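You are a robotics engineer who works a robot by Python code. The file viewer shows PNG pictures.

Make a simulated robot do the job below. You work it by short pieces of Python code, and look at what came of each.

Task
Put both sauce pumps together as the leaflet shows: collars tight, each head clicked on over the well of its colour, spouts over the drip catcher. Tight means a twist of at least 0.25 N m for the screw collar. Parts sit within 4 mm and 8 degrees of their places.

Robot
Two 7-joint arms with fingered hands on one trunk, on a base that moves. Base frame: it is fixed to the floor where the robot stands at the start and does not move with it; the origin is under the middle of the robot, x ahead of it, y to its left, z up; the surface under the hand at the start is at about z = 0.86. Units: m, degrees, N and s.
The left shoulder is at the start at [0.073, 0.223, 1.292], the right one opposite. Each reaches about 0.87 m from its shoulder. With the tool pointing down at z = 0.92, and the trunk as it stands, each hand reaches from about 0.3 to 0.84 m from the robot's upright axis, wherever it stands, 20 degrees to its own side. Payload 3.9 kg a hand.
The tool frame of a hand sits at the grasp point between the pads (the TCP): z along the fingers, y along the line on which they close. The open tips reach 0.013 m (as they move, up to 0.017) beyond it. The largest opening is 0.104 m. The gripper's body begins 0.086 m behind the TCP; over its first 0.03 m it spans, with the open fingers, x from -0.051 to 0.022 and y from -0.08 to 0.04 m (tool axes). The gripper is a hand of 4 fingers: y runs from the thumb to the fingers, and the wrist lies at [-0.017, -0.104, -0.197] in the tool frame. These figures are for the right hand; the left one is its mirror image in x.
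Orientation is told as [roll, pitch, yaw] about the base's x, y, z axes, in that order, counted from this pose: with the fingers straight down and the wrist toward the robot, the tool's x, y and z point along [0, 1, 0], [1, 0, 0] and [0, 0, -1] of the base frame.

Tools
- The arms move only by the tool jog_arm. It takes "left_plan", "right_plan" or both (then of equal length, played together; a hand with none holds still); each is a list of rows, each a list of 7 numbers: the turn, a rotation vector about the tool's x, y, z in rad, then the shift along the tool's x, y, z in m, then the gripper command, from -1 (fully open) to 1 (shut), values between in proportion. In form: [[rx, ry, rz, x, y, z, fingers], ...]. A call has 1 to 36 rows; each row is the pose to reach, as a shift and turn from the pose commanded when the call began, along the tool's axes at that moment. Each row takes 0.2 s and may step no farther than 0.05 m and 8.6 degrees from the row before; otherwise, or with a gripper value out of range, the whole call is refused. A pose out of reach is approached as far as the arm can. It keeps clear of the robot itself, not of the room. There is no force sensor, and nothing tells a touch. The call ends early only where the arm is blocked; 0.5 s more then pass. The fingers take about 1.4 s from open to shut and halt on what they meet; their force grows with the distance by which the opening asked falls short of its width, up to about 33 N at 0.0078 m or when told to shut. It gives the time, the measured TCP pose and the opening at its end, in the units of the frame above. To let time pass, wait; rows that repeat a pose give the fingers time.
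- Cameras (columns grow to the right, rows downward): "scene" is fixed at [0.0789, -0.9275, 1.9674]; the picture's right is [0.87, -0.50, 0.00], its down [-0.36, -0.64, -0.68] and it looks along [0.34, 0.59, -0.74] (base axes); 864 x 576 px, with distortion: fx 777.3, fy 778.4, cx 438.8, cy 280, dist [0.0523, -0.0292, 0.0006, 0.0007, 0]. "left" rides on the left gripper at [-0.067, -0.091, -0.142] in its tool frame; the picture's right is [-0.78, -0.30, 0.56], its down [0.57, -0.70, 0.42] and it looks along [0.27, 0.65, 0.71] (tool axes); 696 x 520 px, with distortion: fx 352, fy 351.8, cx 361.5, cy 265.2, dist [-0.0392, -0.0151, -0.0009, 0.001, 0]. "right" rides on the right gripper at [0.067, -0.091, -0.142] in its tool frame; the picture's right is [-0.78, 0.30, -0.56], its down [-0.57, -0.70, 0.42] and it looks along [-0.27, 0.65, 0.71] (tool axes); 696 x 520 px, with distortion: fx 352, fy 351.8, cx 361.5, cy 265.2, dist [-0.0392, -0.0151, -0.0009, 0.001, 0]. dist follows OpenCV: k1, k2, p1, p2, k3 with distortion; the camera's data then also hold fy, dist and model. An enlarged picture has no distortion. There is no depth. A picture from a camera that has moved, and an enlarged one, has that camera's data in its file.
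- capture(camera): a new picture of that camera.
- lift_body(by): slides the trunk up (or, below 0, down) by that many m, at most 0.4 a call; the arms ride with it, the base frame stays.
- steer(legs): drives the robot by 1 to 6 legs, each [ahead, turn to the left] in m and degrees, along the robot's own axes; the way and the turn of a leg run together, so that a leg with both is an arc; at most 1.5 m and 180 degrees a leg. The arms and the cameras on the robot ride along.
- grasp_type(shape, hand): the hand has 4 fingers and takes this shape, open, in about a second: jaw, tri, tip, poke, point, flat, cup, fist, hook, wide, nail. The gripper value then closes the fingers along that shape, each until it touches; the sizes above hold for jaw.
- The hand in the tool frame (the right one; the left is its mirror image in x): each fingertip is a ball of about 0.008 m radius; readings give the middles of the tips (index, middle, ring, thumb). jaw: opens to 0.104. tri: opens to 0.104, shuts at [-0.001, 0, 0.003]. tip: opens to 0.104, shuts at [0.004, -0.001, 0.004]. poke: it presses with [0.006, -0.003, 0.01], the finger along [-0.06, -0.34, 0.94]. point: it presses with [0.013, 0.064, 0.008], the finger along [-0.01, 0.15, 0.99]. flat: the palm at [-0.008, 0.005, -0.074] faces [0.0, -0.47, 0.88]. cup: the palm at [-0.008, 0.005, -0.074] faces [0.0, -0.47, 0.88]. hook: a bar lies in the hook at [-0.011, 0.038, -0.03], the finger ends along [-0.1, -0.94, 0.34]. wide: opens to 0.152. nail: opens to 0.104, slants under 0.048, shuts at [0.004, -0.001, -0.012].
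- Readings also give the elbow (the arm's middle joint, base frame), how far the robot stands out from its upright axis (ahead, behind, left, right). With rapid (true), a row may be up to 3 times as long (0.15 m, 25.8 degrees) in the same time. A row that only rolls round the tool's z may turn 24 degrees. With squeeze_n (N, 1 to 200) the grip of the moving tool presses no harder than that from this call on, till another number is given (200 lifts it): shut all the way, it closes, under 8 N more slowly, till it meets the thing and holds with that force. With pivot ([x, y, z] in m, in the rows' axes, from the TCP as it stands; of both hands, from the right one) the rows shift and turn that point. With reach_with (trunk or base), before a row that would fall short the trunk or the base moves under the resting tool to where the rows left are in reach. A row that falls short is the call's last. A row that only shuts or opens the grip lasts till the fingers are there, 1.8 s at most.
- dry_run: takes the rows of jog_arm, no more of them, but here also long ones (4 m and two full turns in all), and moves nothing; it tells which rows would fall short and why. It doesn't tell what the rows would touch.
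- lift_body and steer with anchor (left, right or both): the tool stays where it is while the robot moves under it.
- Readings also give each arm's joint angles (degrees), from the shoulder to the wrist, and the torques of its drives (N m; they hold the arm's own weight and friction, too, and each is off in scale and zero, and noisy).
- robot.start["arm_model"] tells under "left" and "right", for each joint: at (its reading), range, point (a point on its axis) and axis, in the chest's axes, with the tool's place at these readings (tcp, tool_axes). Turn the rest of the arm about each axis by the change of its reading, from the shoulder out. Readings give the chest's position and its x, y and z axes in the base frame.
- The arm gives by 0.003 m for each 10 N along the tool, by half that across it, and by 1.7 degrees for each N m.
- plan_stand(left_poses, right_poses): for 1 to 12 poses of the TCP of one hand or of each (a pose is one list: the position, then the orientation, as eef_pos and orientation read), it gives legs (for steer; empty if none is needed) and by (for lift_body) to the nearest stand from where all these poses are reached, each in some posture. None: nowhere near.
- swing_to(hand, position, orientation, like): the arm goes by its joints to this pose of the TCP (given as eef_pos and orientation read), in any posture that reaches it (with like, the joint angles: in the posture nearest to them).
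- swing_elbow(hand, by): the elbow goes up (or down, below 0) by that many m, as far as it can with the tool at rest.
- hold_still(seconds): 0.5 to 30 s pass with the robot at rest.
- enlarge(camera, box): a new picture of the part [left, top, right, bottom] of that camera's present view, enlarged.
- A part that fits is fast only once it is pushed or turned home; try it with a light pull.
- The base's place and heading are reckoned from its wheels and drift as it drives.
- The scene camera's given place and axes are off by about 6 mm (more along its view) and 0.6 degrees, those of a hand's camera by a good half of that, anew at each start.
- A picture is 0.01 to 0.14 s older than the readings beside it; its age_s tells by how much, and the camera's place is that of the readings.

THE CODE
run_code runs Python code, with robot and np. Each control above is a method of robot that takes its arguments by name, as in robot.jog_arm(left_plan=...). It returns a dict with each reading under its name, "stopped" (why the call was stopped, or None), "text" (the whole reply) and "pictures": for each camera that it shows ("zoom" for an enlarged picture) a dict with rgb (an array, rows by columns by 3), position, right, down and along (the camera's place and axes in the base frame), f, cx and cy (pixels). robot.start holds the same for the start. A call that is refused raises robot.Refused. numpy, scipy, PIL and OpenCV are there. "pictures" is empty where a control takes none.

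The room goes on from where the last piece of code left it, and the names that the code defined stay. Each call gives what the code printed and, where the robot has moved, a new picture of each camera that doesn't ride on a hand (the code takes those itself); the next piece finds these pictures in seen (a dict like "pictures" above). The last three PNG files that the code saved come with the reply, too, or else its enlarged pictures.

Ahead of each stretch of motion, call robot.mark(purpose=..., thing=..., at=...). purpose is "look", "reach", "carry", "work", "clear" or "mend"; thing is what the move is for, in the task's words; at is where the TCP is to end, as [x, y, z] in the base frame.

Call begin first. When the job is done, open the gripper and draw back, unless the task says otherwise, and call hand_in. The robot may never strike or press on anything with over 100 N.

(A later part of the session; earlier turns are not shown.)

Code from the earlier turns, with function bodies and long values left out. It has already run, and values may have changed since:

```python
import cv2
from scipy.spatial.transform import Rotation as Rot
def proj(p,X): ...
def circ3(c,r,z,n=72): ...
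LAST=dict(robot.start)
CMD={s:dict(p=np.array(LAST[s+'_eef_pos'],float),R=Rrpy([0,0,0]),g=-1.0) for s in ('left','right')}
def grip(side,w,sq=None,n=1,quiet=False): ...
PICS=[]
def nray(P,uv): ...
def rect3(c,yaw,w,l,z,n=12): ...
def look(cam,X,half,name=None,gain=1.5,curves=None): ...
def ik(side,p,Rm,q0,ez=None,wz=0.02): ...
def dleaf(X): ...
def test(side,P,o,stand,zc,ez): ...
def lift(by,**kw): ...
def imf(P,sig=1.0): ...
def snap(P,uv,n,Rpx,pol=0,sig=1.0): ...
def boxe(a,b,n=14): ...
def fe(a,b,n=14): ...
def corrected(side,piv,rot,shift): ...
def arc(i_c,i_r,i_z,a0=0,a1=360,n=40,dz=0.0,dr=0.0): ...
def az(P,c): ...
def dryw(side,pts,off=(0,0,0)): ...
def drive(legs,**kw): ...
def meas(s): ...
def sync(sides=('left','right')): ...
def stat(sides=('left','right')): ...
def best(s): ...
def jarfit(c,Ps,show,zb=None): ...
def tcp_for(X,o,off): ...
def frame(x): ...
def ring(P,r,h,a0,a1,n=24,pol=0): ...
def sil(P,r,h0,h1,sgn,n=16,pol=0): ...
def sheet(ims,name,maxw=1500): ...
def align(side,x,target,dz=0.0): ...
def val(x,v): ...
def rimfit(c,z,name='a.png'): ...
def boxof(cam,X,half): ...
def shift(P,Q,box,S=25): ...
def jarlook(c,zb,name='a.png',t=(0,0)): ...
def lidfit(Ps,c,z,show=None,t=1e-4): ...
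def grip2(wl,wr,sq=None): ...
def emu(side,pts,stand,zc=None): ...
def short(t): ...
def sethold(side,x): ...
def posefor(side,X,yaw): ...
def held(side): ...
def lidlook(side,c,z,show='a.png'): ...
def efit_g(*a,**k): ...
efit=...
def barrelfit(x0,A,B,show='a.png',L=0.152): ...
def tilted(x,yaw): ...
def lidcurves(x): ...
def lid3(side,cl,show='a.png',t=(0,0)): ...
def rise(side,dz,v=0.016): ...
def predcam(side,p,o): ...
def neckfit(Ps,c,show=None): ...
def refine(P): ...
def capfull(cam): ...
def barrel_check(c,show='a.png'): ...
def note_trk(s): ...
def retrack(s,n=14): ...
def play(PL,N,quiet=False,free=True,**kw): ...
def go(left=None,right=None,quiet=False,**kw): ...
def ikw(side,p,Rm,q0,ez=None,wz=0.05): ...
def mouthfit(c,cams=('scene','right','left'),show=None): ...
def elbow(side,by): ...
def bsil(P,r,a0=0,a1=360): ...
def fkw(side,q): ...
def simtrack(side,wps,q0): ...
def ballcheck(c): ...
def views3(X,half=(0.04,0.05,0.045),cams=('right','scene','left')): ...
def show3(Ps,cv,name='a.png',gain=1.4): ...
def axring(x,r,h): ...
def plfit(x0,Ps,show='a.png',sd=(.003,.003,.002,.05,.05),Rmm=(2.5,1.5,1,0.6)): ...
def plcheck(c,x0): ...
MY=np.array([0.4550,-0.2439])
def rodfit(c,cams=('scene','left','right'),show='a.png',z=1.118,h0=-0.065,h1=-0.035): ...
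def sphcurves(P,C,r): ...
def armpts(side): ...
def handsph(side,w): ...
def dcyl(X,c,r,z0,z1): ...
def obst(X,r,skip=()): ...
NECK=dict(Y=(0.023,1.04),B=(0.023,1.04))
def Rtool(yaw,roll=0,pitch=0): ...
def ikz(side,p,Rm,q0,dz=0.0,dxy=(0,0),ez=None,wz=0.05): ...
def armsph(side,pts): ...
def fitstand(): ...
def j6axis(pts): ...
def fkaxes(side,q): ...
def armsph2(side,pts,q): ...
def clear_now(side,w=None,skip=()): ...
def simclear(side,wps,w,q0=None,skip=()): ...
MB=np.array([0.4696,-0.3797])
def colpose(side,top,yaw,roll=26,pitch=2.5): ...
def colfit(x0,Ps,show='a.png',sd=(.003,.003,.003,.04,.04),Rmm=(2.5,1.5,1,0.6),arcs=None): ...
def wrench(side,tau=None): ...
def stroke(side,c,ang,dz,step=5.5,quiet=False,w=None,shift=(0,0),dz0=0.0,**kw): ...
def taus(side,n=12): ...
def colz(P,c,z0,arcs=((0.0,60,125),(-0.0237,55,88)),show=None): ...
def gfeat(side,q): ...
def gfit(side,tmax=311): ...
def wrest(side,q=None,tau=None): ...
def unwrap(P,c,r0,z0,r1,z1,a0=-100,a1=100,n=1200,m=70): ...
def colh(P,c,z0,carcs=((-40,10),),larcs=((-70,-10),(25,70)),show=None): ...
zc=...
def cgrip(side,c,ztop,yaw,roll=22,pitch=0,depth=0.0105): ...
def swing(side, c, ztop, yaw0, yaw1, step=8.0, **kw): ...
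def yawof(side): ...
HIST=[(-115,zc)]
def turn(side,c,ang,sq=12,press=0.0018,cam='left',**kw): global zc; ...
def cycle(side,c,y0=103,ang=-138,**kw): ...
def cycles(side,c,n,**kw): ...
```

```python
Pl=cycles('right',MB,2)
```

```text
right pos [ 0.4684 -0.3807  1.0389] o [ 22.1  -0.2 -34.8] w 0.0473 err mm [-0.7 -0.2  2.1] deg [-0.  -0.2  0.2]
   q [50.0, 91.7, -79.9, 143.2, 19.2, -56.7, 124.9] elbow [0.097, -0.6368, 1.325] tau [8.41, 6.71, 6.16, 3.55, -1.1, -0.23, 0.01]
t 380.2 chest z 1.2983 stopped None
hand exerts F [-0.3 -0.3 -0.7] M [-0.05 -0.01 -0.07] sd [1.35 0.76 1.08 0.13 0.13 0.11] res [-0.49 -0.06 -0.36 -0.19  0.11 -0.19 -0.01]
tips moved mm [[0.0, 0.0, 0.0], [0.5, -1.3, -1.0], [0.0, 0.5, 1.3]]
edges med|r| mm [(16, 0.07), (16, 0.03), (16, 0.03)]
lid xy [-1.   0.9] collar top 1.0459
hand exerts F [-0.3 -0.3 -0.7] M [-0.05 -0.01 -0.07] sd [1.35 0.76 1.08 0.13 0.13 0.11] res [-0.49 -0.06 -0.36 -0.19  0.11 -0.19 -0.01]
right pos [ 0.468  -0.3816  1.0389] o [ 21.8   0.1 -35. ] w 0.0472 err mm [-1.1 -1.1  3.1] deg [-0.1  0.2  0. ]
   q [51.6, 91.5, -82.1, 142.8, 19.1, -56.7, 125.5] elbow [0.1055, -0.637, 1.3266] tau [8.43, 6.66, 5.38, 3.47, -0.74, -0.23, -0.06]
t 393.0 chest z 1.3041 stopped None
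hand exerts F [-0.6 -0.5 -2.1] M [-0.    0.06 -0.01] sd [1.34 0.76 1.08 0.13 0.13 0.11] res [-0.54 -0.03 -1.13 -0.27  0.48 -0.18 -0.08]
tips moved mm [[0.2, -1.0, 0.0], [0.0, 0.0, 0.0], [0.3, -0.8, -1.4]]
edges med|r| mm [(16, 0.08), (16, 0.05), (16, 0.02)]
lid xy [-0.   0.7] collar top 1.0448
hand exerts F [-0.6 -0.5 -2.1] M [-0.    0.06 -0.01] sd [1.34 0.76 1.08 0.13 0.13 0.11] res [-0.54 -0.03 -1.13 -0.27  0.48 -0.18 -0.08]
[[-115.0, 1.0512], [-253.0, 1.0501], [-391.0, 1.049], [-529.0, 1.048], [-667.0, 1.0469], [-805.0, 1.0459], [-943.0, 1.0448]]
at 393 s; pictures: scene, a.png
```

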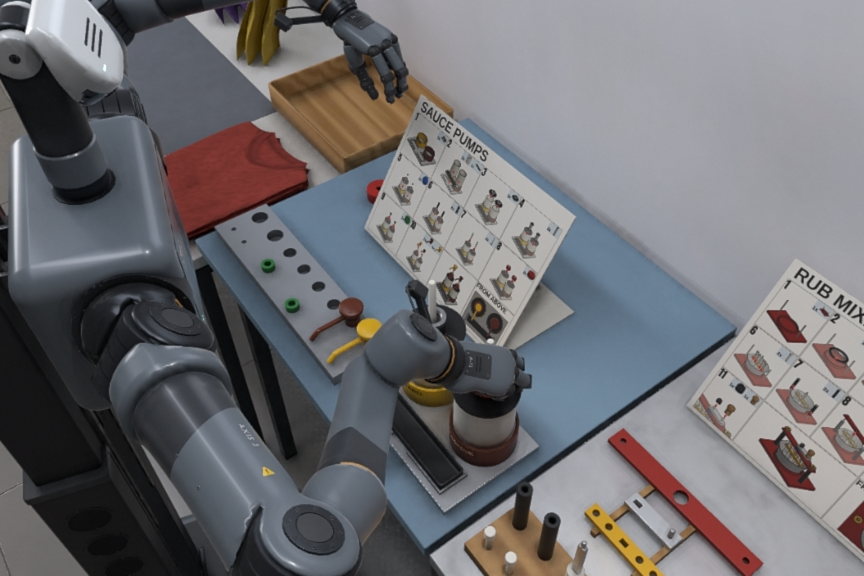

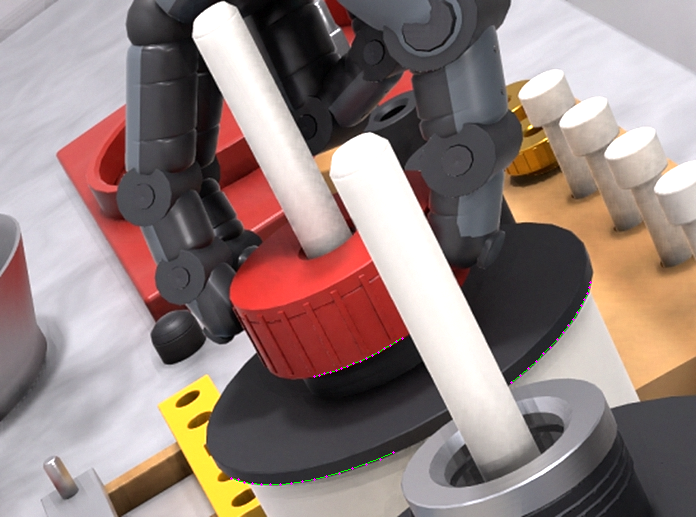

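```python
def part(side,c,ang,press=0.0,step=5,cam='left',meas_=True,sq=None,**kw):
    global zc
    k={} if sq is None else dict(squeeze_n=sq)
    stroke(side,c,ang,ang/360*0.0028,dz0=-press,step=step,quiet=True,**k); p,Rm=meas(side)
    print('yaw',round(yawof(side)),'err mm',np.round((p-CMD[side]['p'])*1e3,1),'deg',np.round(np.degrees(Rot.from_matrix(Rm@CMD[side]['R'].T).as_rotvec()),2),'tips',np.round((np.array(LAST[side+'_fingertips'])-TIP0)[[0,1,3]]*1e3,1).tolist())
    w=wrest(side); HIST.append((HIST[-1][0]+ang,zc))
    if meas_:
        P=look(cam,[*c[:2],1.035],0.052); zc=colh(P,c,zc+ang/360*0.0028,show='a.png',**kw); HIST[-1]=(HIST[-1][0],zc); SEQ.append(P)
    return w
SEQ=[Pl]
grip('right',0.07,quiet=True); swing('right',MB,zc,yawof('right'),103); grip('right',0.0,12,quiet=True); TIP0=np.array(LAST['right_fingertips']); wrest('right')
for i,a in enumerate((-58,-40,-40)):
    w=part('right',MB,a,press=0.0025 if i==0 else 0,carcs=((-15,10),) if i==0 else ((-40,10),))
    if abs(w[5])>0.28: break
print(np.round(HIST[-4:],4).tolist())
```

```text
hand exerts F [ 0.6 -1.4  0.5] M [-0.02 -0.01  0.02] sd [0.77 0.55 0.56 0.11 0.14 0.09] res [ 0.76  0.76 -0.1  -0.35 -0.31 -0.1  -0.03]
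yaw 45 err mm [0.  0.6 2. ] deg [ 0.    0.14 -0.08] tips [[0.2, -0.3, 1.5], [0.3, -0.2, -0.6], [0.0, 0.0, 0.0]]
hand exerts F [-0.5 -0.3 -3.2] M [-0.03 -0.03 -0.1 ] sd [0.82 0.63 0.69 0.13 0.13 0.12] res [-0.89  0.04 -1.54  0.21 -0.21 -0.17 -0.03]
edges med|r| mm [(16, 0.09), (16, 0.05), (16, 0.03)]
lid xy [ 0.3 -0.5] collar top 1.0443
yaw 5 err mm [-0.8  0.7  1.1] deg [0.18 0.22 0.12] tips [[0.2, -0.3, 1.5], [0.3, -0.2, -0.6], [-0.5, -0.3, 0.3]]
hand exerts F [-1.9  0.5 -1.1] M [-0.06 -0.01 -0.08] sd [1.52 0.81 1.3  0.12 0.14 0.12] res [-1.42 -0.31 -0.79  0.71  0.11 -0.24 -0.01]
edges med|r| mm [(16, 0.08), (16, 0.06), (16, 0.04)]
lid xy [-0.4 -0.4] collar top 1.0439
yaw -35 err mm [-0.5  0.6  1. ] deg [-0.14 -0.02  0.22] tips [[0.2, -0.3, 1.5], [0.3, -0.2, -0.6], [-0.5, -0.3, 0.3]]
hand exerts F [ 0.2 -0.2 -1.8] M [0.02 0.05 0.02] sd [1.35 0.76 1.1  0.13 0.13 0.11] res [-1.44 -0.13 -0.44 -0.3   0.32 -0.06 -0.05]
edges med|r| mm [(15, 0.09), (16, 0.05), (16, 0.03)]
lid xy [-0.4  0. ] collar top 1.0436
[[-943.0, 1.0448], [-1001.0, 1.0443], [-1041.0, 1.0439], [-1081.0, 1.0436]]
at 408 s; pictures: scene, a.png
```

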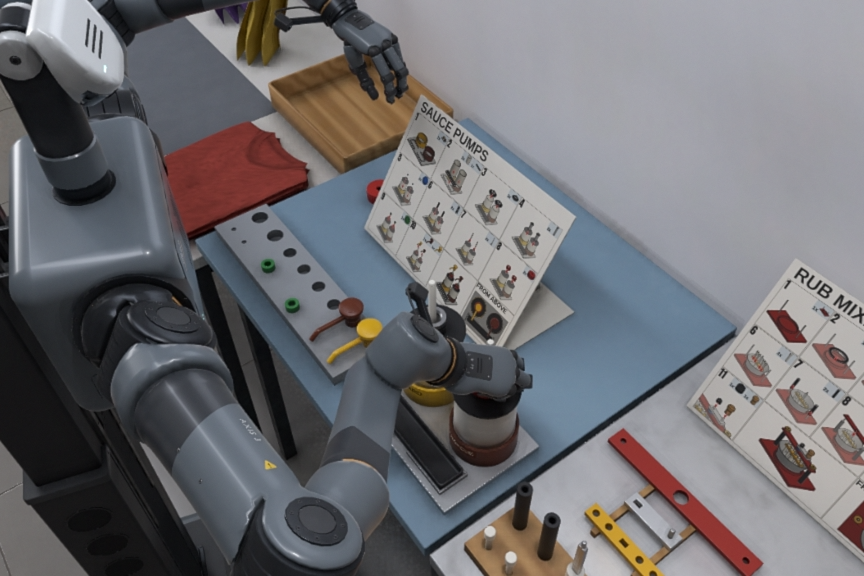

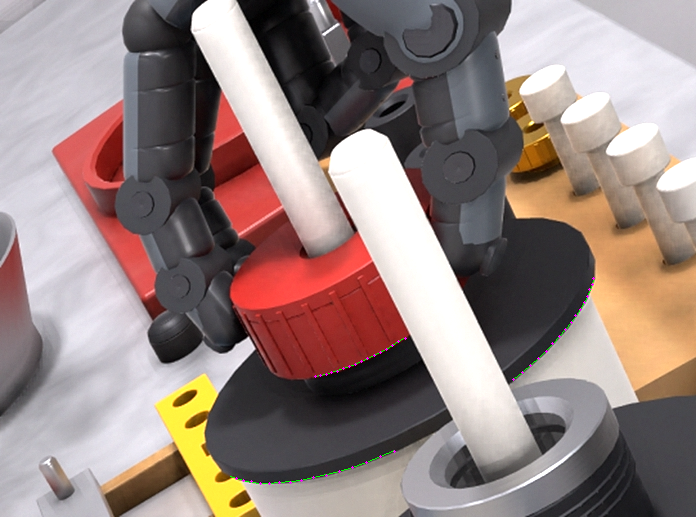

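```python
grip('right',0.07,quiet=True); swing('right',MB,zc,yawof('right'),103); grip('right',0.0,12,quiet=True); TIP0=np.array(LAST['right_fingertips']); wrest('right')
for i,a in enumerate((-50,-44,-44)):
    z0=zc; w=part('right',MB,a,press=0.002 if i==0 else 0,carcs=((-10,10),) if i==0 else ((-40,10),))
    if abs(w[5])>0.25 or z0-zc<0.00015: break
print(np.round(HIST[-4:],4).tolist())
```

```text
hand exerts F [ 0.2 -0.2 -0.4] M [-0.06  0.03  0.03] sd [0.77 0.54 0.56 0.11 0.14 0.09] res [ 0.55 -0.25 -0.36 -0.16 -0.13 -0.01 -0.  ]
yaw 53 err mm [ 0.8 -0.9  2.2] deg [-0.   -0.    0.02] tips [[0.0, 0.0, 0.0], [0.0, 0.0, 0.0], [1.9, 0.0, -0.1]]
hand exerts F [-1.4  0.4 -3.4] M [-0.02 -0.02 -0.11] sd [0.79 0.61 0.66 0.13 0.13 0.11] res [-2.04 -0.39 -1.51  0.65 -0.08 -0.28  0.03]
edges med|r| mm [(15, 0.06), (16, 0.05), (16, 0.04)]
lid xy [-0.1  0.2] collar top 1.0432
yaw 9 err mm [-0.2  0.2  2.3] deg [-0.    0.    0.12] tips [[0.0, 0.0, 0.0], [0.0, 0.0, 0.0], [0.4, -0.4, 0.0]]
hand exerts F [-0.5 -0.1 -1.3] M [ 0.02 -0.03 -0.11] sd [1.49 0.81 1.32 0.12 0.14 0.13] res [-1.03  0.12 -0.62 -0.06  0.1  -0.21  0.05]
edges med|r| mm [(16, 0.07), (16, 0.05), (16, 0.05)]
lid xy [-0.7  1.4] collar top 1.043
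yaw -35 err mm [ 0.1 -0.   2.4] deg [-0.11 -0.16  0.12] tips [[0.0, 0.0, 0.0], [0.0, 0.0, 0.0], [0.4, -0.4, 0.0]]
hand exerts F [-1.3  0.4 -2.9] M [-0.03  0.11 -0.17] sd [1.36 0.76 1.11 0.13 0.13 0.11] res [-1.22 -0.6  -1.51  0.16  0.78 -0.1  -0.01]
edges med|r| mm [(16, 0.1), (16, 0.04), (16, 0.03)]
lid xy [0.4 1.4] collar top 1.043
[[-1081.0, 1.0436], [-1131.0, 1.0432], [-1175.0, 1.043], [-1219.0, 1.043]]
at 423 s; pictures: scene, a.png
```

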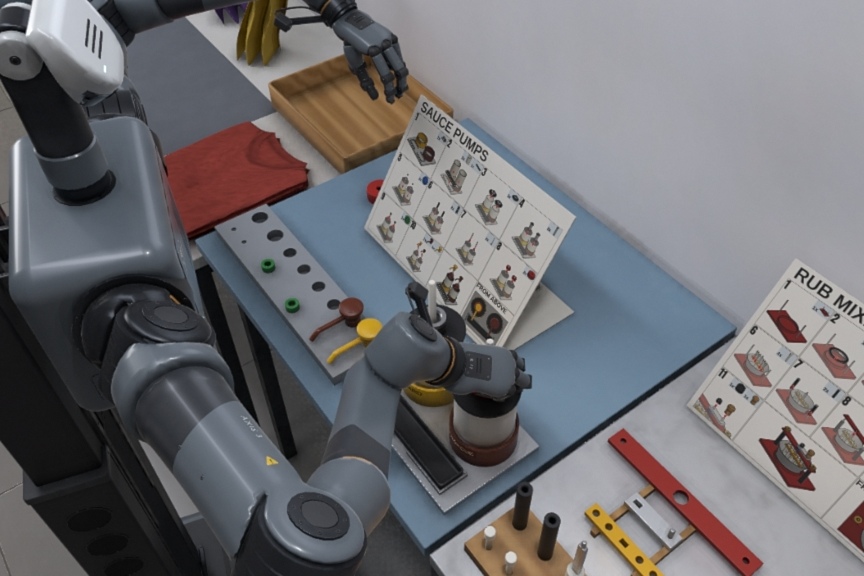

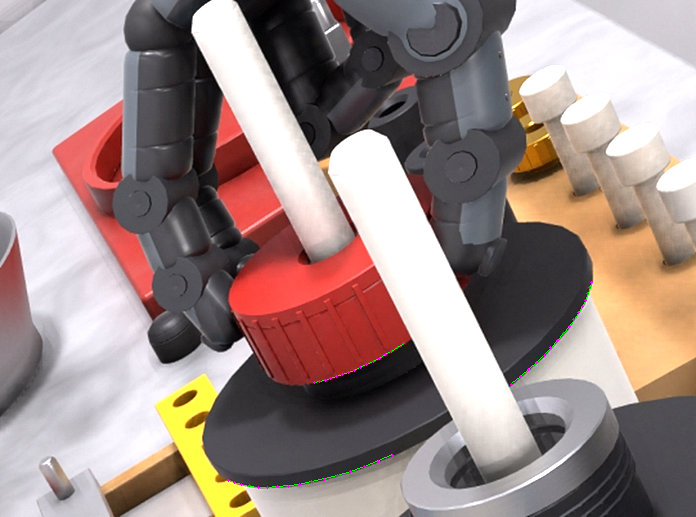

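```python
def facets(P,c,r,z,a0,a1,N=range(16,50)):
    # radial edge offset along a rim -> facet count and phase (world angle)
    d=P['position']-np.array([*c[:2],z]); t=np.arctan2(d[1],d[0])+np.radians(np.linspace(a0,a1,400)); rr=r+np.linspace(-0.003,0.003,61)
    X=np.stack([c[0]+rr[:,None]*np.cos(t),c[1]+rr[:,None]*np.sin(t),z+0*rr[:,None]*t],-1).reshape(-1,3); uv=proj(P,X).reshape(61,400,2).astype(np.float32)
    im=cv2.remap(np.asarray(P['rgb']).astype(np.float32).mean(2),uv[...,0],uv[...,1],cv2.INTER_CUBIC); g=np.abs(np.gradient(cv2.GaussianBlur(im,(0,0),1.5),axis=0)); g=np.maximum(g-0.5*g.max(0),0)
    e=(g*rr[:,None]).sum(0)/g.sum(0); u=np.linspace(-1,1,400); e=e-np.polyval(np.polyfit(u,e,4),u)
    amp={n:(e*np.exp(-1j*n*t)).mean()*2 for n in N}; n=max(amp,key=lambda k:abs(amp[k])); return n,round(abs(amp[n])*1e3,3),round(float(np.degrees(-np.angle(amp[n]))/n%(360/n)),1)
for P in SEQ: print(P['t'],facets(P,MB,0.0518,1.0036,-75,-10),facets(P,MB,0.0518,1.0036,-75,-10,[24]),facets(P,MB,0.0518,1.0036,25,75,[24]))
Pr=look('right',[*MB,0.99],0.08,'a.png',gain=1.6); Psc=look('scene',[*MB,0.95],0.08,'b.png',gain=1.4)
```

```text
393.0 (20, np.float64(0.218), 17.3) (24, np.float64(0.145), 4.0) (24, np.float64(0.074), 1.0)
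403.7 (33, np.float64(0.209), 8.5) (24, np.float64(0.116), 3.5) (24, np.float64(0.023), 3.0)
405.8 (20, np.float64(0.213), 17.4) (24, np.float64(0.17), 3.7) (24, np.float64(0.04), 1.2)
407.9 (20, np.float64(0.207), 17.4) (24, np.float64(0.155), 3.7) (24, np.float64(0.055), 0.9)
418.1 (28, np.float64(0.181), 7.3) (24, np.float64(0.135), 4.1) (24, np.float64(0.045), 0.5)
420.3 (20, np.float64(0.215), 17.2) (24, np.float64(0.145), 3.8) (24, np.float64(0.054), 1.4)
422.8 (34, np.float64(0.148), 8.3) (24, np.float64(0.077), 2.7) (24, np.float64(0.056), 0.8)
at 423 s; pictures: a.png, b.png
```

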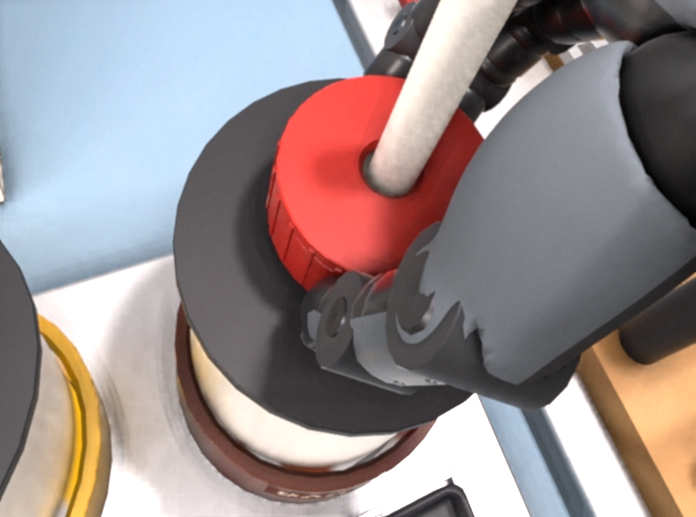

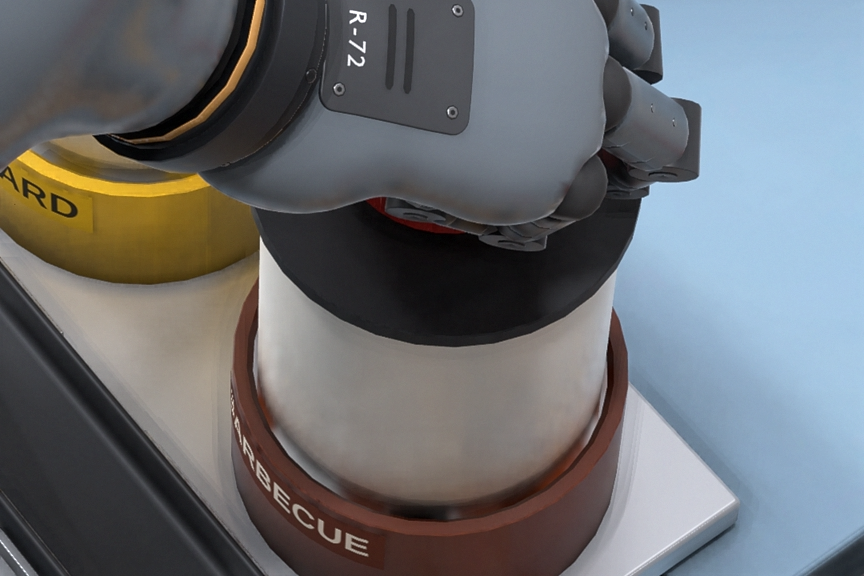

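```python
print('scene',facets(Psc,MB,0.0518,1.0036,-65,60),'right',facets(Pr,MB,0.0518,1.0036,-60,15),facets(Pr,MB,0.0518,1.0076,-140,-100))
Pz=look('scene',[*MB,1.0],0.055); print(facets(Pz,MB,0.0518,1.0036,-65,60))
for P in [P for P in PICS if P['cam']=='scene' and P['t']>300 and P['f']>2500]:
    try: print(P['t'],facets(P,MB,0.0518,1.0036,-30,60))
    except Exception as e: print(e)
for P in SEQ: print(P['t'],facets(P,MB,0.0518,1.0036,-75,-10,[32]),facets(P,MB,0.0518,1.0036,25,75,[32]))
```

```text
scene (32, np.float64(0.11), 4.9) right (38, np.float64(0.183), 6.3) (32, np.float64(0.1), 5.0)
(32, np.float64(0.122), 5.0)
code161:6: RuntimeWarning: invalid value encountered in divide
  e=(g*rr[:,None]).sum(0)/g.sum(0); u=np.linspace(-1,1,400); e=e-np.polyval(np.polyfit(u,e,4),u)
306.6 (16, np.float64(nan), nan)
308.0 (16, np.float64(nan), nan)
310.7 (16, np.float64(nan), nan)
312.2 (44, np.float64(0.359), 4.5)
314.9 (47, np.float64(0.161), 3.3)
317.9 (32, np.float64(0.097), 11.0)
422.8 (32, np.float64(0.091), 4.7)
422.8 (32, np.float64(0.096), 4.7)
393.0 (32, np.float64(0.101), 9.2) (32, np.float64(0.16), 8.5)
403.7 (32, np.float64(0.192), 7.5) (32, np.float64(0.102), 6.9)
405.8 (32, np.float64(0.143), 7.6) (32, np.float64(0.102), 6.1)
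407.9 (32, np.float64(0.089), 7.7) (32, np.float64(0.061), 4.7)
418.1 (32, np.float64(0.06), 9.9) (32, np.float64(0.061), 0.5)
420.3 (32, np.float64(0.049), 7.5) (32, np.float64(0.077), 10.4)
422.8 (32, np.float64(0.127), 6.4) (32, np.float64(0.053), 3.3)
at 423 s; pictures: 863_zoom.png
```

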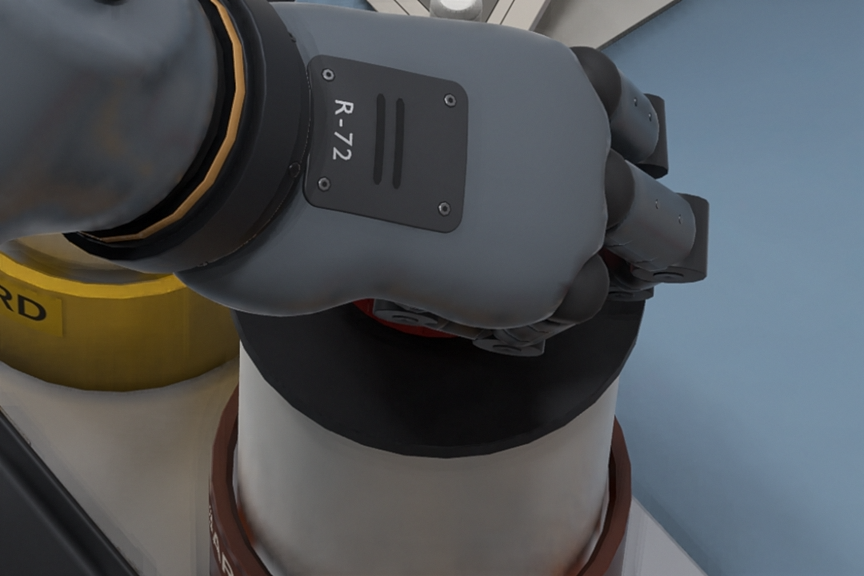

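```python
def lidphase(side,c,show=None,arcs=((-145,-85),)):
    P=look(side,[*c[:2],1.0076],0.075,show,gain=1.6); return [facets(P,c,0.0518,1.0076,a,b,[32])[1:] for a,b in arcs]
grip('right',0.07,quiet=True); swing('right',MB,zc,yawof('right'),100,depth=0.009); grip('right',0.0,30,quiet=True); TIP0=np.array(LAST['right_fingertips']); print(TIP0); wrest('right')
print(lidphase('right',MB,'a.png'))
def press(side,dz):
    play({side:[(CMD[side]['p']-[0,0,dz*u],CMD[side]['R'],CMD[side]['g']) for u in (0.35,0.7,1)]},3,True,free=False); p,Rm=meas(side)
    print('err mm',np.round((p-CMD[side]['p'])*1e3,1),'deg',np.round(np.degrees(Rot.from_matrix(Rm@CMD[side]['R'].T).as_rotvec()),2),'tips',np.round((np.array(LAST[side+'_fingertips'])-TIP0)[[0,1,3]]*1e3,1).tolist()); return wrest(side)
w=press('right',0.007)
Pl=look('left',[*MB,1.035],0.052,'b.png',gain=1.8)
```

```text
[[ 0.0102  0.0308  0.0039]
 [-0.011   0.0319  0.0044]
 [-0.0302 -0.0065 -0.0601]
 [ 0.0004 -0.0307  0.0031]]
hand exerts F [0.5 0.1 0.6] M [-0.   -0.06 -0.03] sd [0.76 0.55 0.57 0.11 0.14 0.09] res [ 1.01  0.43  0.18  0.19  0.01  0.16 -0.01]
[(np.float64(0.157), 11.0)]
err mm [-0.2 -0.4  7. ] deg [0.1  0.02 0.12] tips [[0.0, 0.0, 0.0], [0.0, 0.0, 0.0], [0.0, 0.0, 0.0]]
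hand exerts F [  1.4   2.2 -14.3] M [-0.06  0.04  0.07] sd [0.76 0.55 0.57 0.11 0.14 0.09] res [-5.63 -2.9  -3.53  0.35 -0.92  1.19 -0.34]
at 431 s; pictures: scene, a.png, b.png
```

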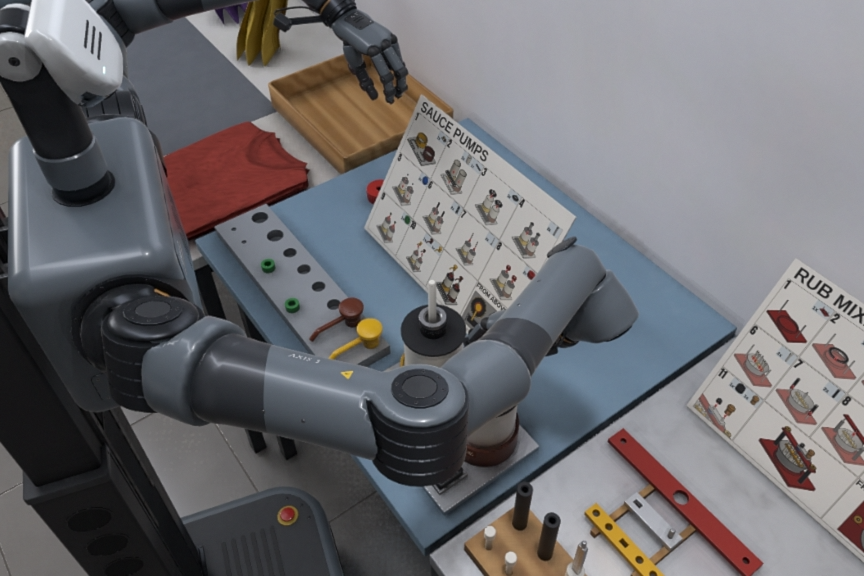

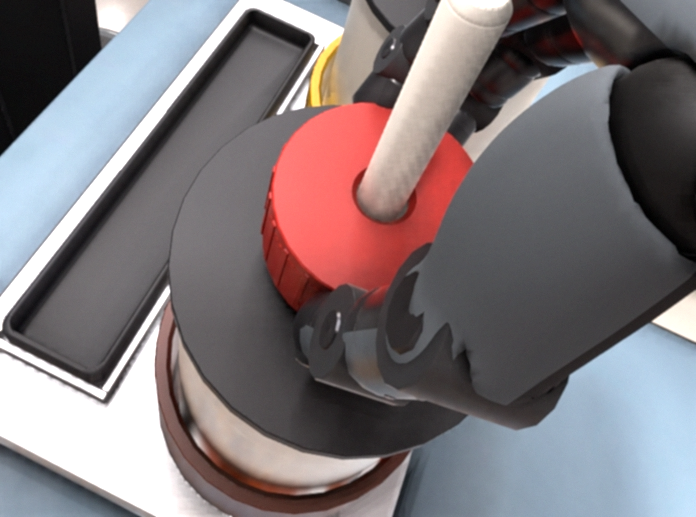

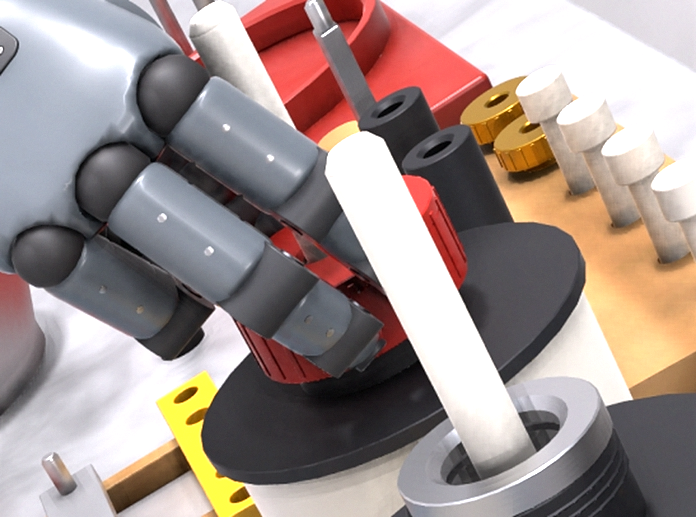

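```python
def lidphase(side,c,show=None):
    P=look(side,[*c[:2],1.0076],0.075,show,gain=1.6); sg=1 if side=='right' else -1
    # refit the rim first so that the facet search is centred
    E=[ring(P,0.0518,0.0,-135*sg,-95*sg),ring(P,0.0518,-0.004,-45*sg,25*sg)]; x=efit([*c[:2],1.0076,0,0],[.002,.002,.0005,1e-5,1e-5],E,Rmm=(2,1.2,0.8))
    return [tuple(map(float,facets(P,x,0.0518,x[2]+h,a*sg,b*sg,[32])[1:])) for h,a,b in ((0,-135,-90),(-0.004,-45,30))]
print(lidphase('right',MB))
w=part('right',MB,-8,press=0.0035,step=3,meas_=False); print(lidphase('right',MB,'a.png'))
```

```text
edges med|r| mm [(21, 0.13), (24, 0.1)]
[(0.137, 1.4), (0.117, 0.9)]
yaw 92 err mm [-0.3 -0.1 10.3] deg [-0.09 -0.2   0.52] tips [[0.0, 0.0, 0.0], [0.2, 0.7, -1.1], [0.0, 0.0, 0.0]]
hand exerts F [  3.1   0.3 -18.6] M [-0.06  0.01 -0.28] sd [0.76 0.55 0.57 0.11 0.14 0.1 ] res [-6.3  -1.94 -5.33 -0.64 -1.8   1.64 -0.26]
edges med|r| mm [(21, 0.04), (24, 0.07)]
[(0.334, 7.9), (0.203, 2.9)]
at 432 s; pictures: scene, a.png
```

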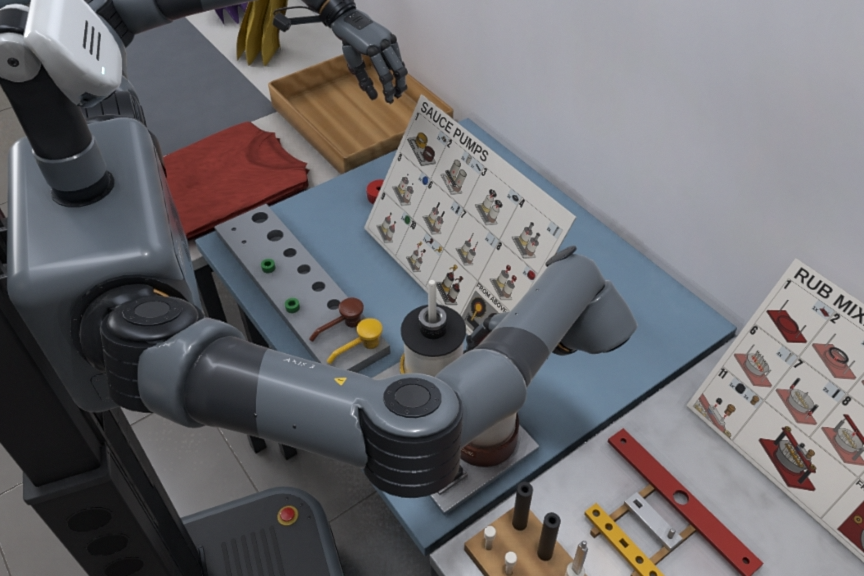

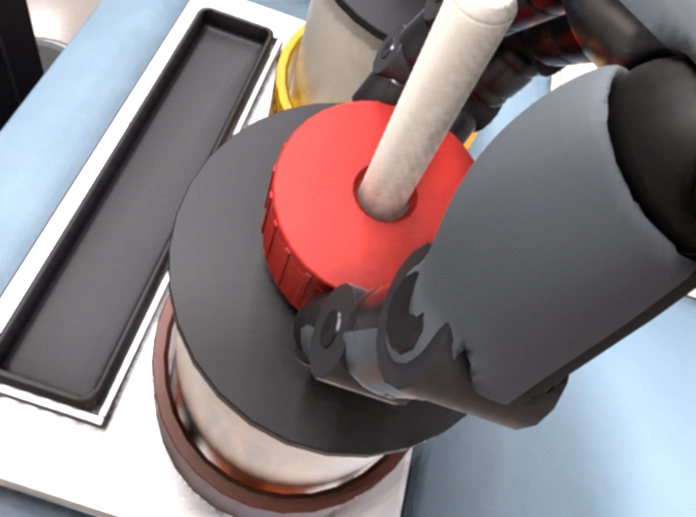

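```python
def facets2(P,c,r,z,a0,a1,sign=1,n=32,plot=None):
    d=P['position']-np.array([*c[:2],z]); t=np.arctan2(d[1],d[0])+np.radians(np.linspace(a0,a1,400)); rr=r+np.linspace(-0.002,0.002,81)
    X=np.stack([c[0]+rr[:,None]*np.cos(t),c[1]+rr[:,None]*np.sin(t),z+0*rr[:,None]*t],-1).reshape(-1,3); uv=proj(P,X).reshape(81,400,2).astype(np.float32)
    im=cv2.remap(np.asarray(P['rgb']).astype(np.float32).mean(2),uv[...,0],uv[...,1],cv2.INTER_CUBIC); g=sign*np.gradient(cv2.GaussianBlur(im,(0,0),1.5),axis=0); g=np.maximum(g-0.4*g.max(0),0)
    e=(g*rr[:,None]).sum(0)/(g.sum(0)+1e-9); u=np.linspace(-1,1,400); A=np.c_[np.cos(n*t),np.sin(n*t),np.vander(u,5)]; wt=np.ones(400)
    for i in range(4): k=np.linalg.lstsq(A*wt[:,None],e*wt,rcond=None)[0]; res=e-A@k; wt=1/np.sqrt(1+(res/0.00008)**2)
    return round(float(np.hypot(*k[:2])*1e3),3),round(float(np.degrees(np.arctan2(k[1],k[0]))/n%(360/n)),1),round(float(np.median(np.abs(res))*1e3),3)
def lidphase(side,c,show=None,P=None):
    P=P or look(side,[*c[:2],1.0076],0.075,show,gain=1.6); sg=1 if side=='right' else -1
    return facets2(P,c,0.0518,1.0036,-30*sg,25*sg),facets2(P,c,0.0518,1.0036,-25*sg,15*sg)
for P in [P for P in PICS if P['cam']=='right' and P['t']>420 and P['f']>600]: print(P['t'],lidphase('right',MB,P=P))
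w=part('right',MB,-8,step=3,meas_=False); print(lidphase('right',MB,'a.png'))
```

```text
422.8 ((0.101, 3.8, 0.013), (0.102, 3.9, 0.014))
430.0 ((0.1, 5.1, 0.014), (0.104, 5.1, 0.015))
430.9 ((0.099, 5.2, 0.014), (0.101, 5.2, 0.015))
432.2 ((0.1, 4.2, 0.016), (0.099, 4.2, 0.012))
yaw 84 err mm [-0.4  1.8 10.5] deg [-0.15 -0.49  1.02] tips [[0.0, 0.0, 0.0], [0.2, 0.7, -1.1], [-2.1, -1.5, 0.1]]
hand exerts F [  3.    2.1 -19.9] M [ 0.04 -0.05 -0.36] sd [0.76 0.56 0.58 0.12 0.14 0.1 ] res [-7.42 -2.36 -5.43 -0.03 -1.5   1.73 -0.27]
((0.096, 2.7, 0.013), (0.098, 2.7, 0.012))
at 433 s; pictures: scene, a.png
```

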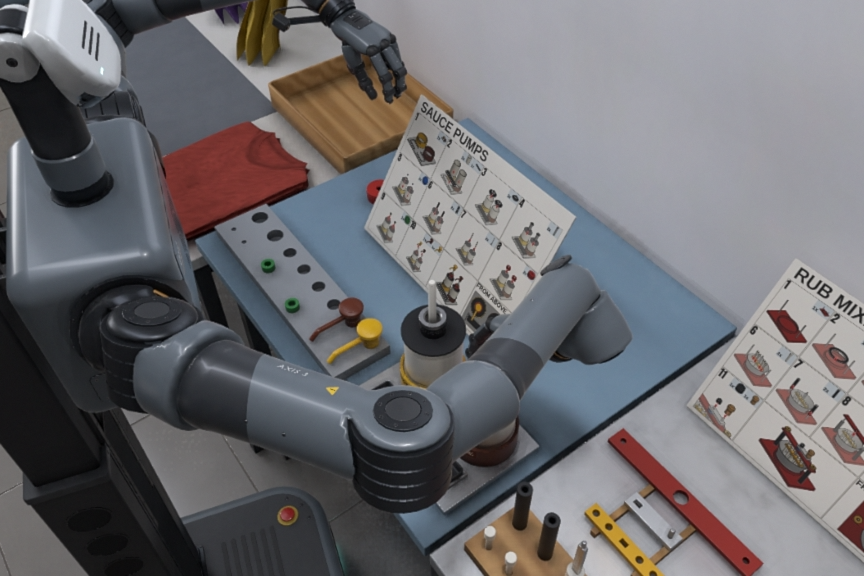

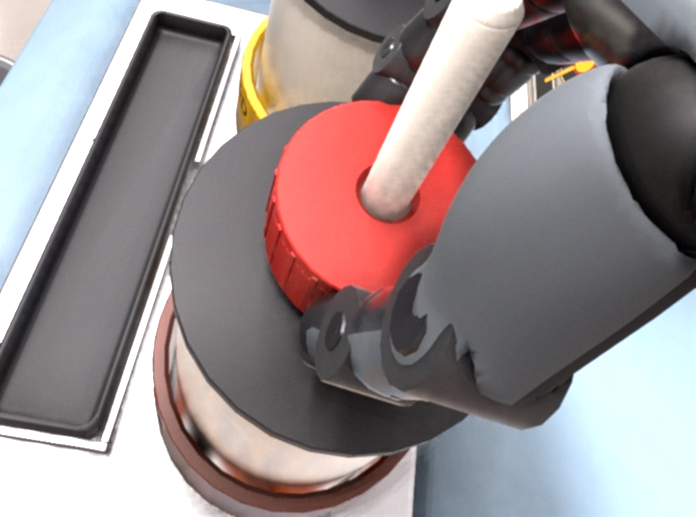

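```python
w=part('right',MB,-8,step=3,meas_=False); print(lidphase('right',MB,'a.png'))
Pl=look('left',[*MB,1.035],0.052,'b.png',gain=1.8)
```

```text
yaw 76 err mm [-0.8  2.3 10.6] deg [-0.12 -0.49  1.02] tips [[0.0, 0.0, 0.0], [0.2, 0.7, -1.1], [-2.1, -1.5, 0.1]]
hand exerts F [  4.4   1.4 -18.9] M [ 0.07  0.03 -0.22] sd [0.76 0.57 0.59 0.12 0.14 0.1 ] res [-6.62 -2.55 -5.13 -1.14 -1.6   1.58 -0.34]
((0.095, 5.7, 0.014), (0.098, 5.7, 0.012))
at 435 s; pictures: scene, a.png, b.png
```

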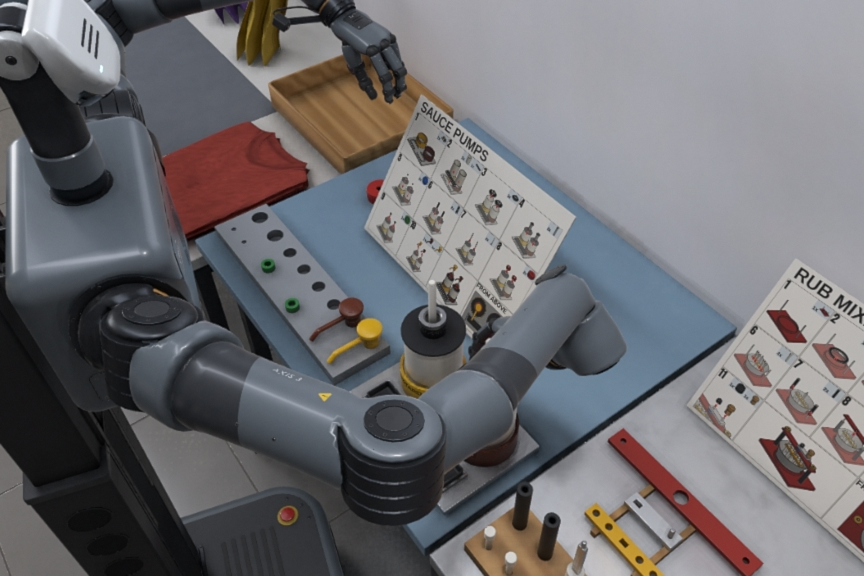

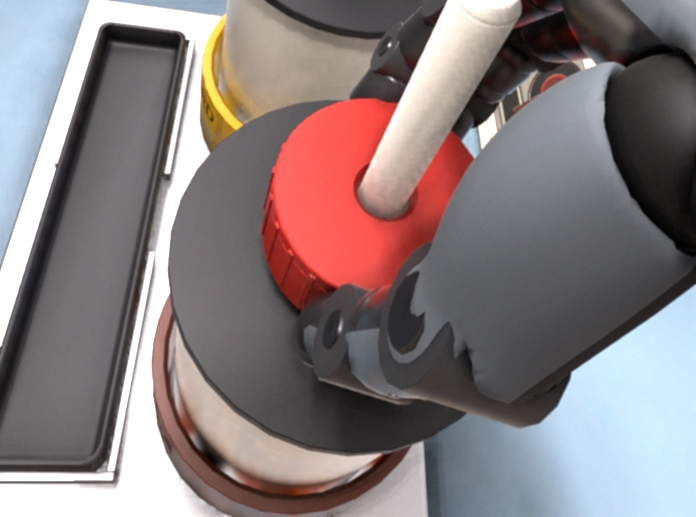

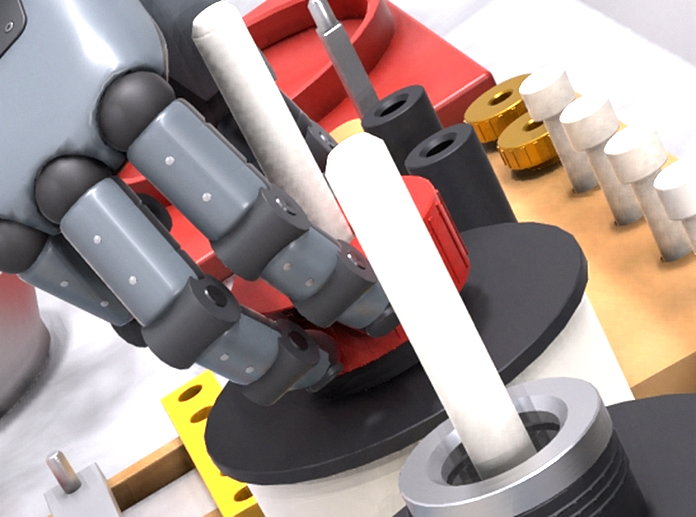

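```python
w=press('right',0.0045); print(lidphase('right',MB))
w=part('right',MB,-9,step=3,meas_=False); print(lidphase('right',MB,'a.png'))
```

```text
err mm [-1.3  1.6 14.6] deg [ 0.2  -0.46  0.82] tips [[0.0, 0.0, 0.0], [0.2, 0.7, -1.1], [-2.1, -1.5, 0.1]]
hand exerts F [  3.6   1.4 -26.5] M [ 0.11 -0.05 -0.34] sd [0.76 0.57 0.59 0.12 0.14 0.1 ] res [-10.43  -2.83  -7.74  -0.55  -2.19   1.72  -0.46]
((0.096, 5.6, 0.014), (0.099, 5.6, 0.012))
yaw 67 err mm [-0.8  2.6 15.2] deg [-0.11 -0.28  1.02] tips [[-0.9, -0.5, 0.2], [0.2, 0.7, -1.1], [-2.1, -1.5, 0.1]]
hand exerts F [  4.5  -0.  -26.5] M [ 0.07 -0.02 -0.52] sd [0.76 0.59 0.61 0.12 0.14 0.11] res [-9.08 -2.2  -8.49 -1.59 -2.38  1.52 -0.33]
((0.098, 10.6, 0.017), (0.096, 10.6, 0.015))
at 437 s; pictures: scene, a.png
```

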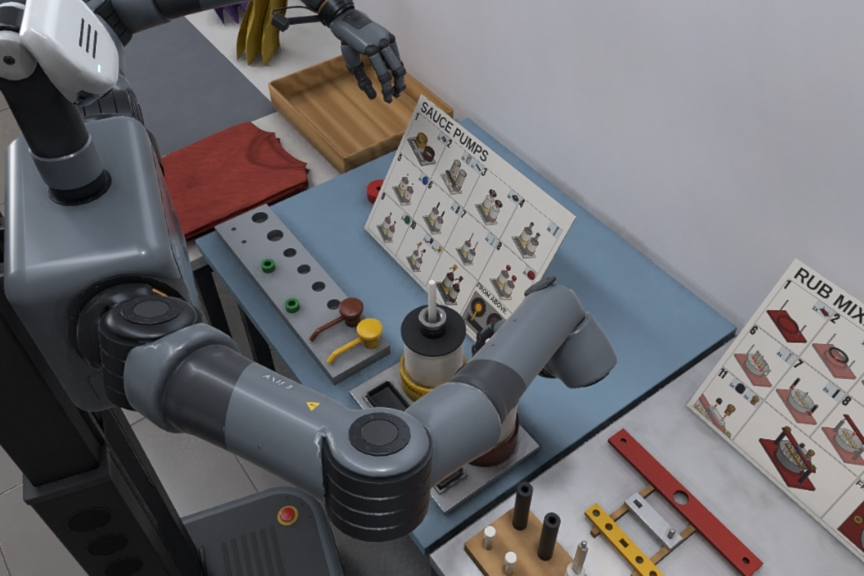

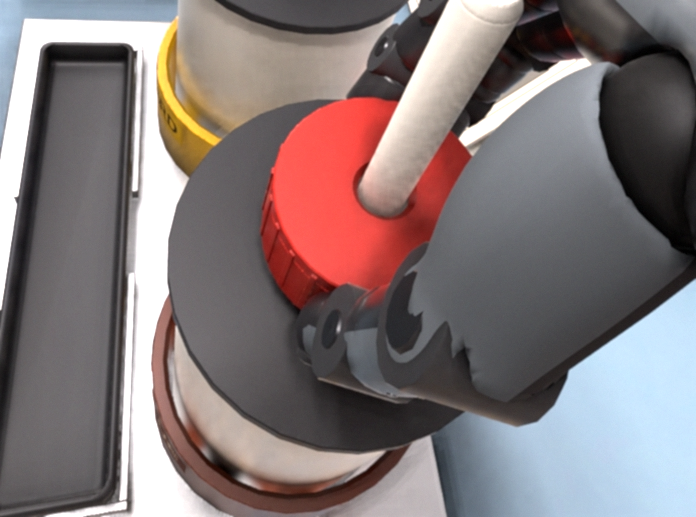

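```python
robot.mark(purpose='clear',thing='screw collar',at=[float(MB[0]),float(MB[1]),1.15])
def unload(side,c):
    p,Rm=meas(side); dz=p[2]-CMD[side]['p'][2]; stroke(side,c,0.9,dz-0.0008,step=0.3,quiet=True); wrest(side)
unload('right',MB); grip('right',0.072,quiet=True); print(lidphase('right',MB,'a.png'))
NECK['B']=(0.029,1.044)
CL=np.array([0.5955,0.234,0.8834])
P=look('scene',CL,0.06,'b.png',curves=[circ3(CL,0.0279,CL[2])])
S=handsph('left',0.068); q=np.array(LAST['left_joint angles']); print(q)
for yaw in (-30,-15,0,15):
    p,Rm=cgrip('left',CL,CL[2],yaw,roll=22,pitch=0,depth=0.0088); C=p+S[:,:3]@Rm.T; X=np.concatenate([C+[0,0,dz] for dz in np.arange(0,0.3,0.02)])
    q1,e,pts=ikw('left',p,Rm,q); print(yaw,obst(X,np.tile(S[:,3],15)),round(e*1e3),np.round(q1),pts[3],obst(*armsph2('left',pts,q1)))
for y in range(50,-131,-20):
    p,Rm=cgrip('left',MY,1.05,y); q1,e,pts=ikw('left',p,Rm,q1); print(y,round(e*1e3,1),np.round(q1),np.round(pts[3],2),obst(p+S[:,:3]@Rm.T,S[:,3],skip=('Y',))[:2],obst(*armsph2('left',pts,q1))[:2])
```

```text
hand exerts F [ 1.7 -0.6 -1.2] M [-0.03  0.06  0.07] sd [0.76 0.59 0.61 0.12 0.14 0.11] res [-0.39 -0.19 -0.   -0.79 -0.38  0.23 -0.08]
((0.099, 10.0, 0.014), (0.102, 10.1, 0.015))
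[-10.3  89.7  23.4 112.3 135.8 -58.5 -48.1]
-30 (np.float64(0.023895129349293963), 'leaf', 567) 0 [  6.  66. -16.  80. 106. -53. -31.] [0.2207 0.341  1.1776] (np.float64(0.1491666450242014), 'leaf', 0)
-15 (np.float64(0.0318109390269679), 'leaf', 630) 0 [ -2.  70. -17.  91.  97. -37.  -9.] [0.1931 0.3556 1.1913] (np.float64(0.1462527150318092), 'leaf', 0)
0 (np.float64(0.04187314574939948), 'leaf', 693) 0 [-11.  54.  -2.  98.  65. -42.  16.] [0.1466 0.3283 1.1279] (np.float64(0.13938296206289214), 'leaf', 0)
15 (np.float64(0.05136005589533273), 'leaf', 280) 0 [-12.  34.   7. 103.  38. -51.  29.] [0.1219 0.263  1.0623] (np.float64(0.12846756727540676), 'leaf', 0)
50 0.0 [  11.  -15.  -54.  102.  -47. -113.  103.] [ 0.17 -0.02  1.03] (np.float64(0.05738671123942029), 'Bjar') (np.float64(0.11579611974477792), 'Yrod')
30 0.0 [   9.   -7.  -54.  113.  -38. -104.   89.] [0.18 0.02 1.02] (np.float64(0.0699309264499423), 'Bjar') (np.float64(0.11517011870100345), 'Yrod')
10 0.0 [  9.   0. -51. 121. -24. -96.  73.] [0.18 0.06 1.02] (np.float64(0.08153374608984405), 'Bjar') (np.float64(0.11448362169374977), 'Yrod')
-10 0.0 [ 10.   6. -46. 126.  -6. -90.  57.] [0.2  0.09 1.02] (np.float64(0.06790160833809063), 'Bjar') (np.float64(0.11377448491748061), 'Yrod')
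-30 0.0 [ 13.   9. -38. 127.  15. -87.  39.] [0.22 0.1  1.02] (np.float64(0.055910520522958564), 'Bjar') (np.float64(0.11313656637023088), 'Yrod')
-50 0.0 [ 18.  11. -32. 123.  36. -88.  21.] [0.25 0.11 1.03] (np.float64(0.04767250911188249), 'Bjar') (np.float64(0.11267099917033567), 'Yrod')
-70 0.0 [ 25.  11. -27. 115.  53. -93.   4.] [0.28 0.1  1.05] (np.float64(0.04474346808971349), 'Bjar') (np.float64(0.11243935914157012), 'Yrod')
-90 0.0 [  33.   10.  -26.  105.   66. -100.  -13.] [0.31 0.08 1.07] (np.float64(0.04040745921215057), 'Bjar') (np.float64(0.07856906750167356), 'leaf')
-110 0.0 [  41.    8.  -26.   93.   75. -107.  -28.] [0.34 0.06 1.1 ] (np.float64(0.04142842387354714), 'Bjar') (np.float64(0.057108335163841124), 'leaf')
-130 0.0 [  49.    6.  -29.   82.   81. -115.  -43.] [0.36 0.03 1.13] (np.float64(0.04846772598805017), 'Bjar') (np.float64(0.049384662329800995), 'leaf')
at 440 s; pictures: scene, a.png, b.png
```

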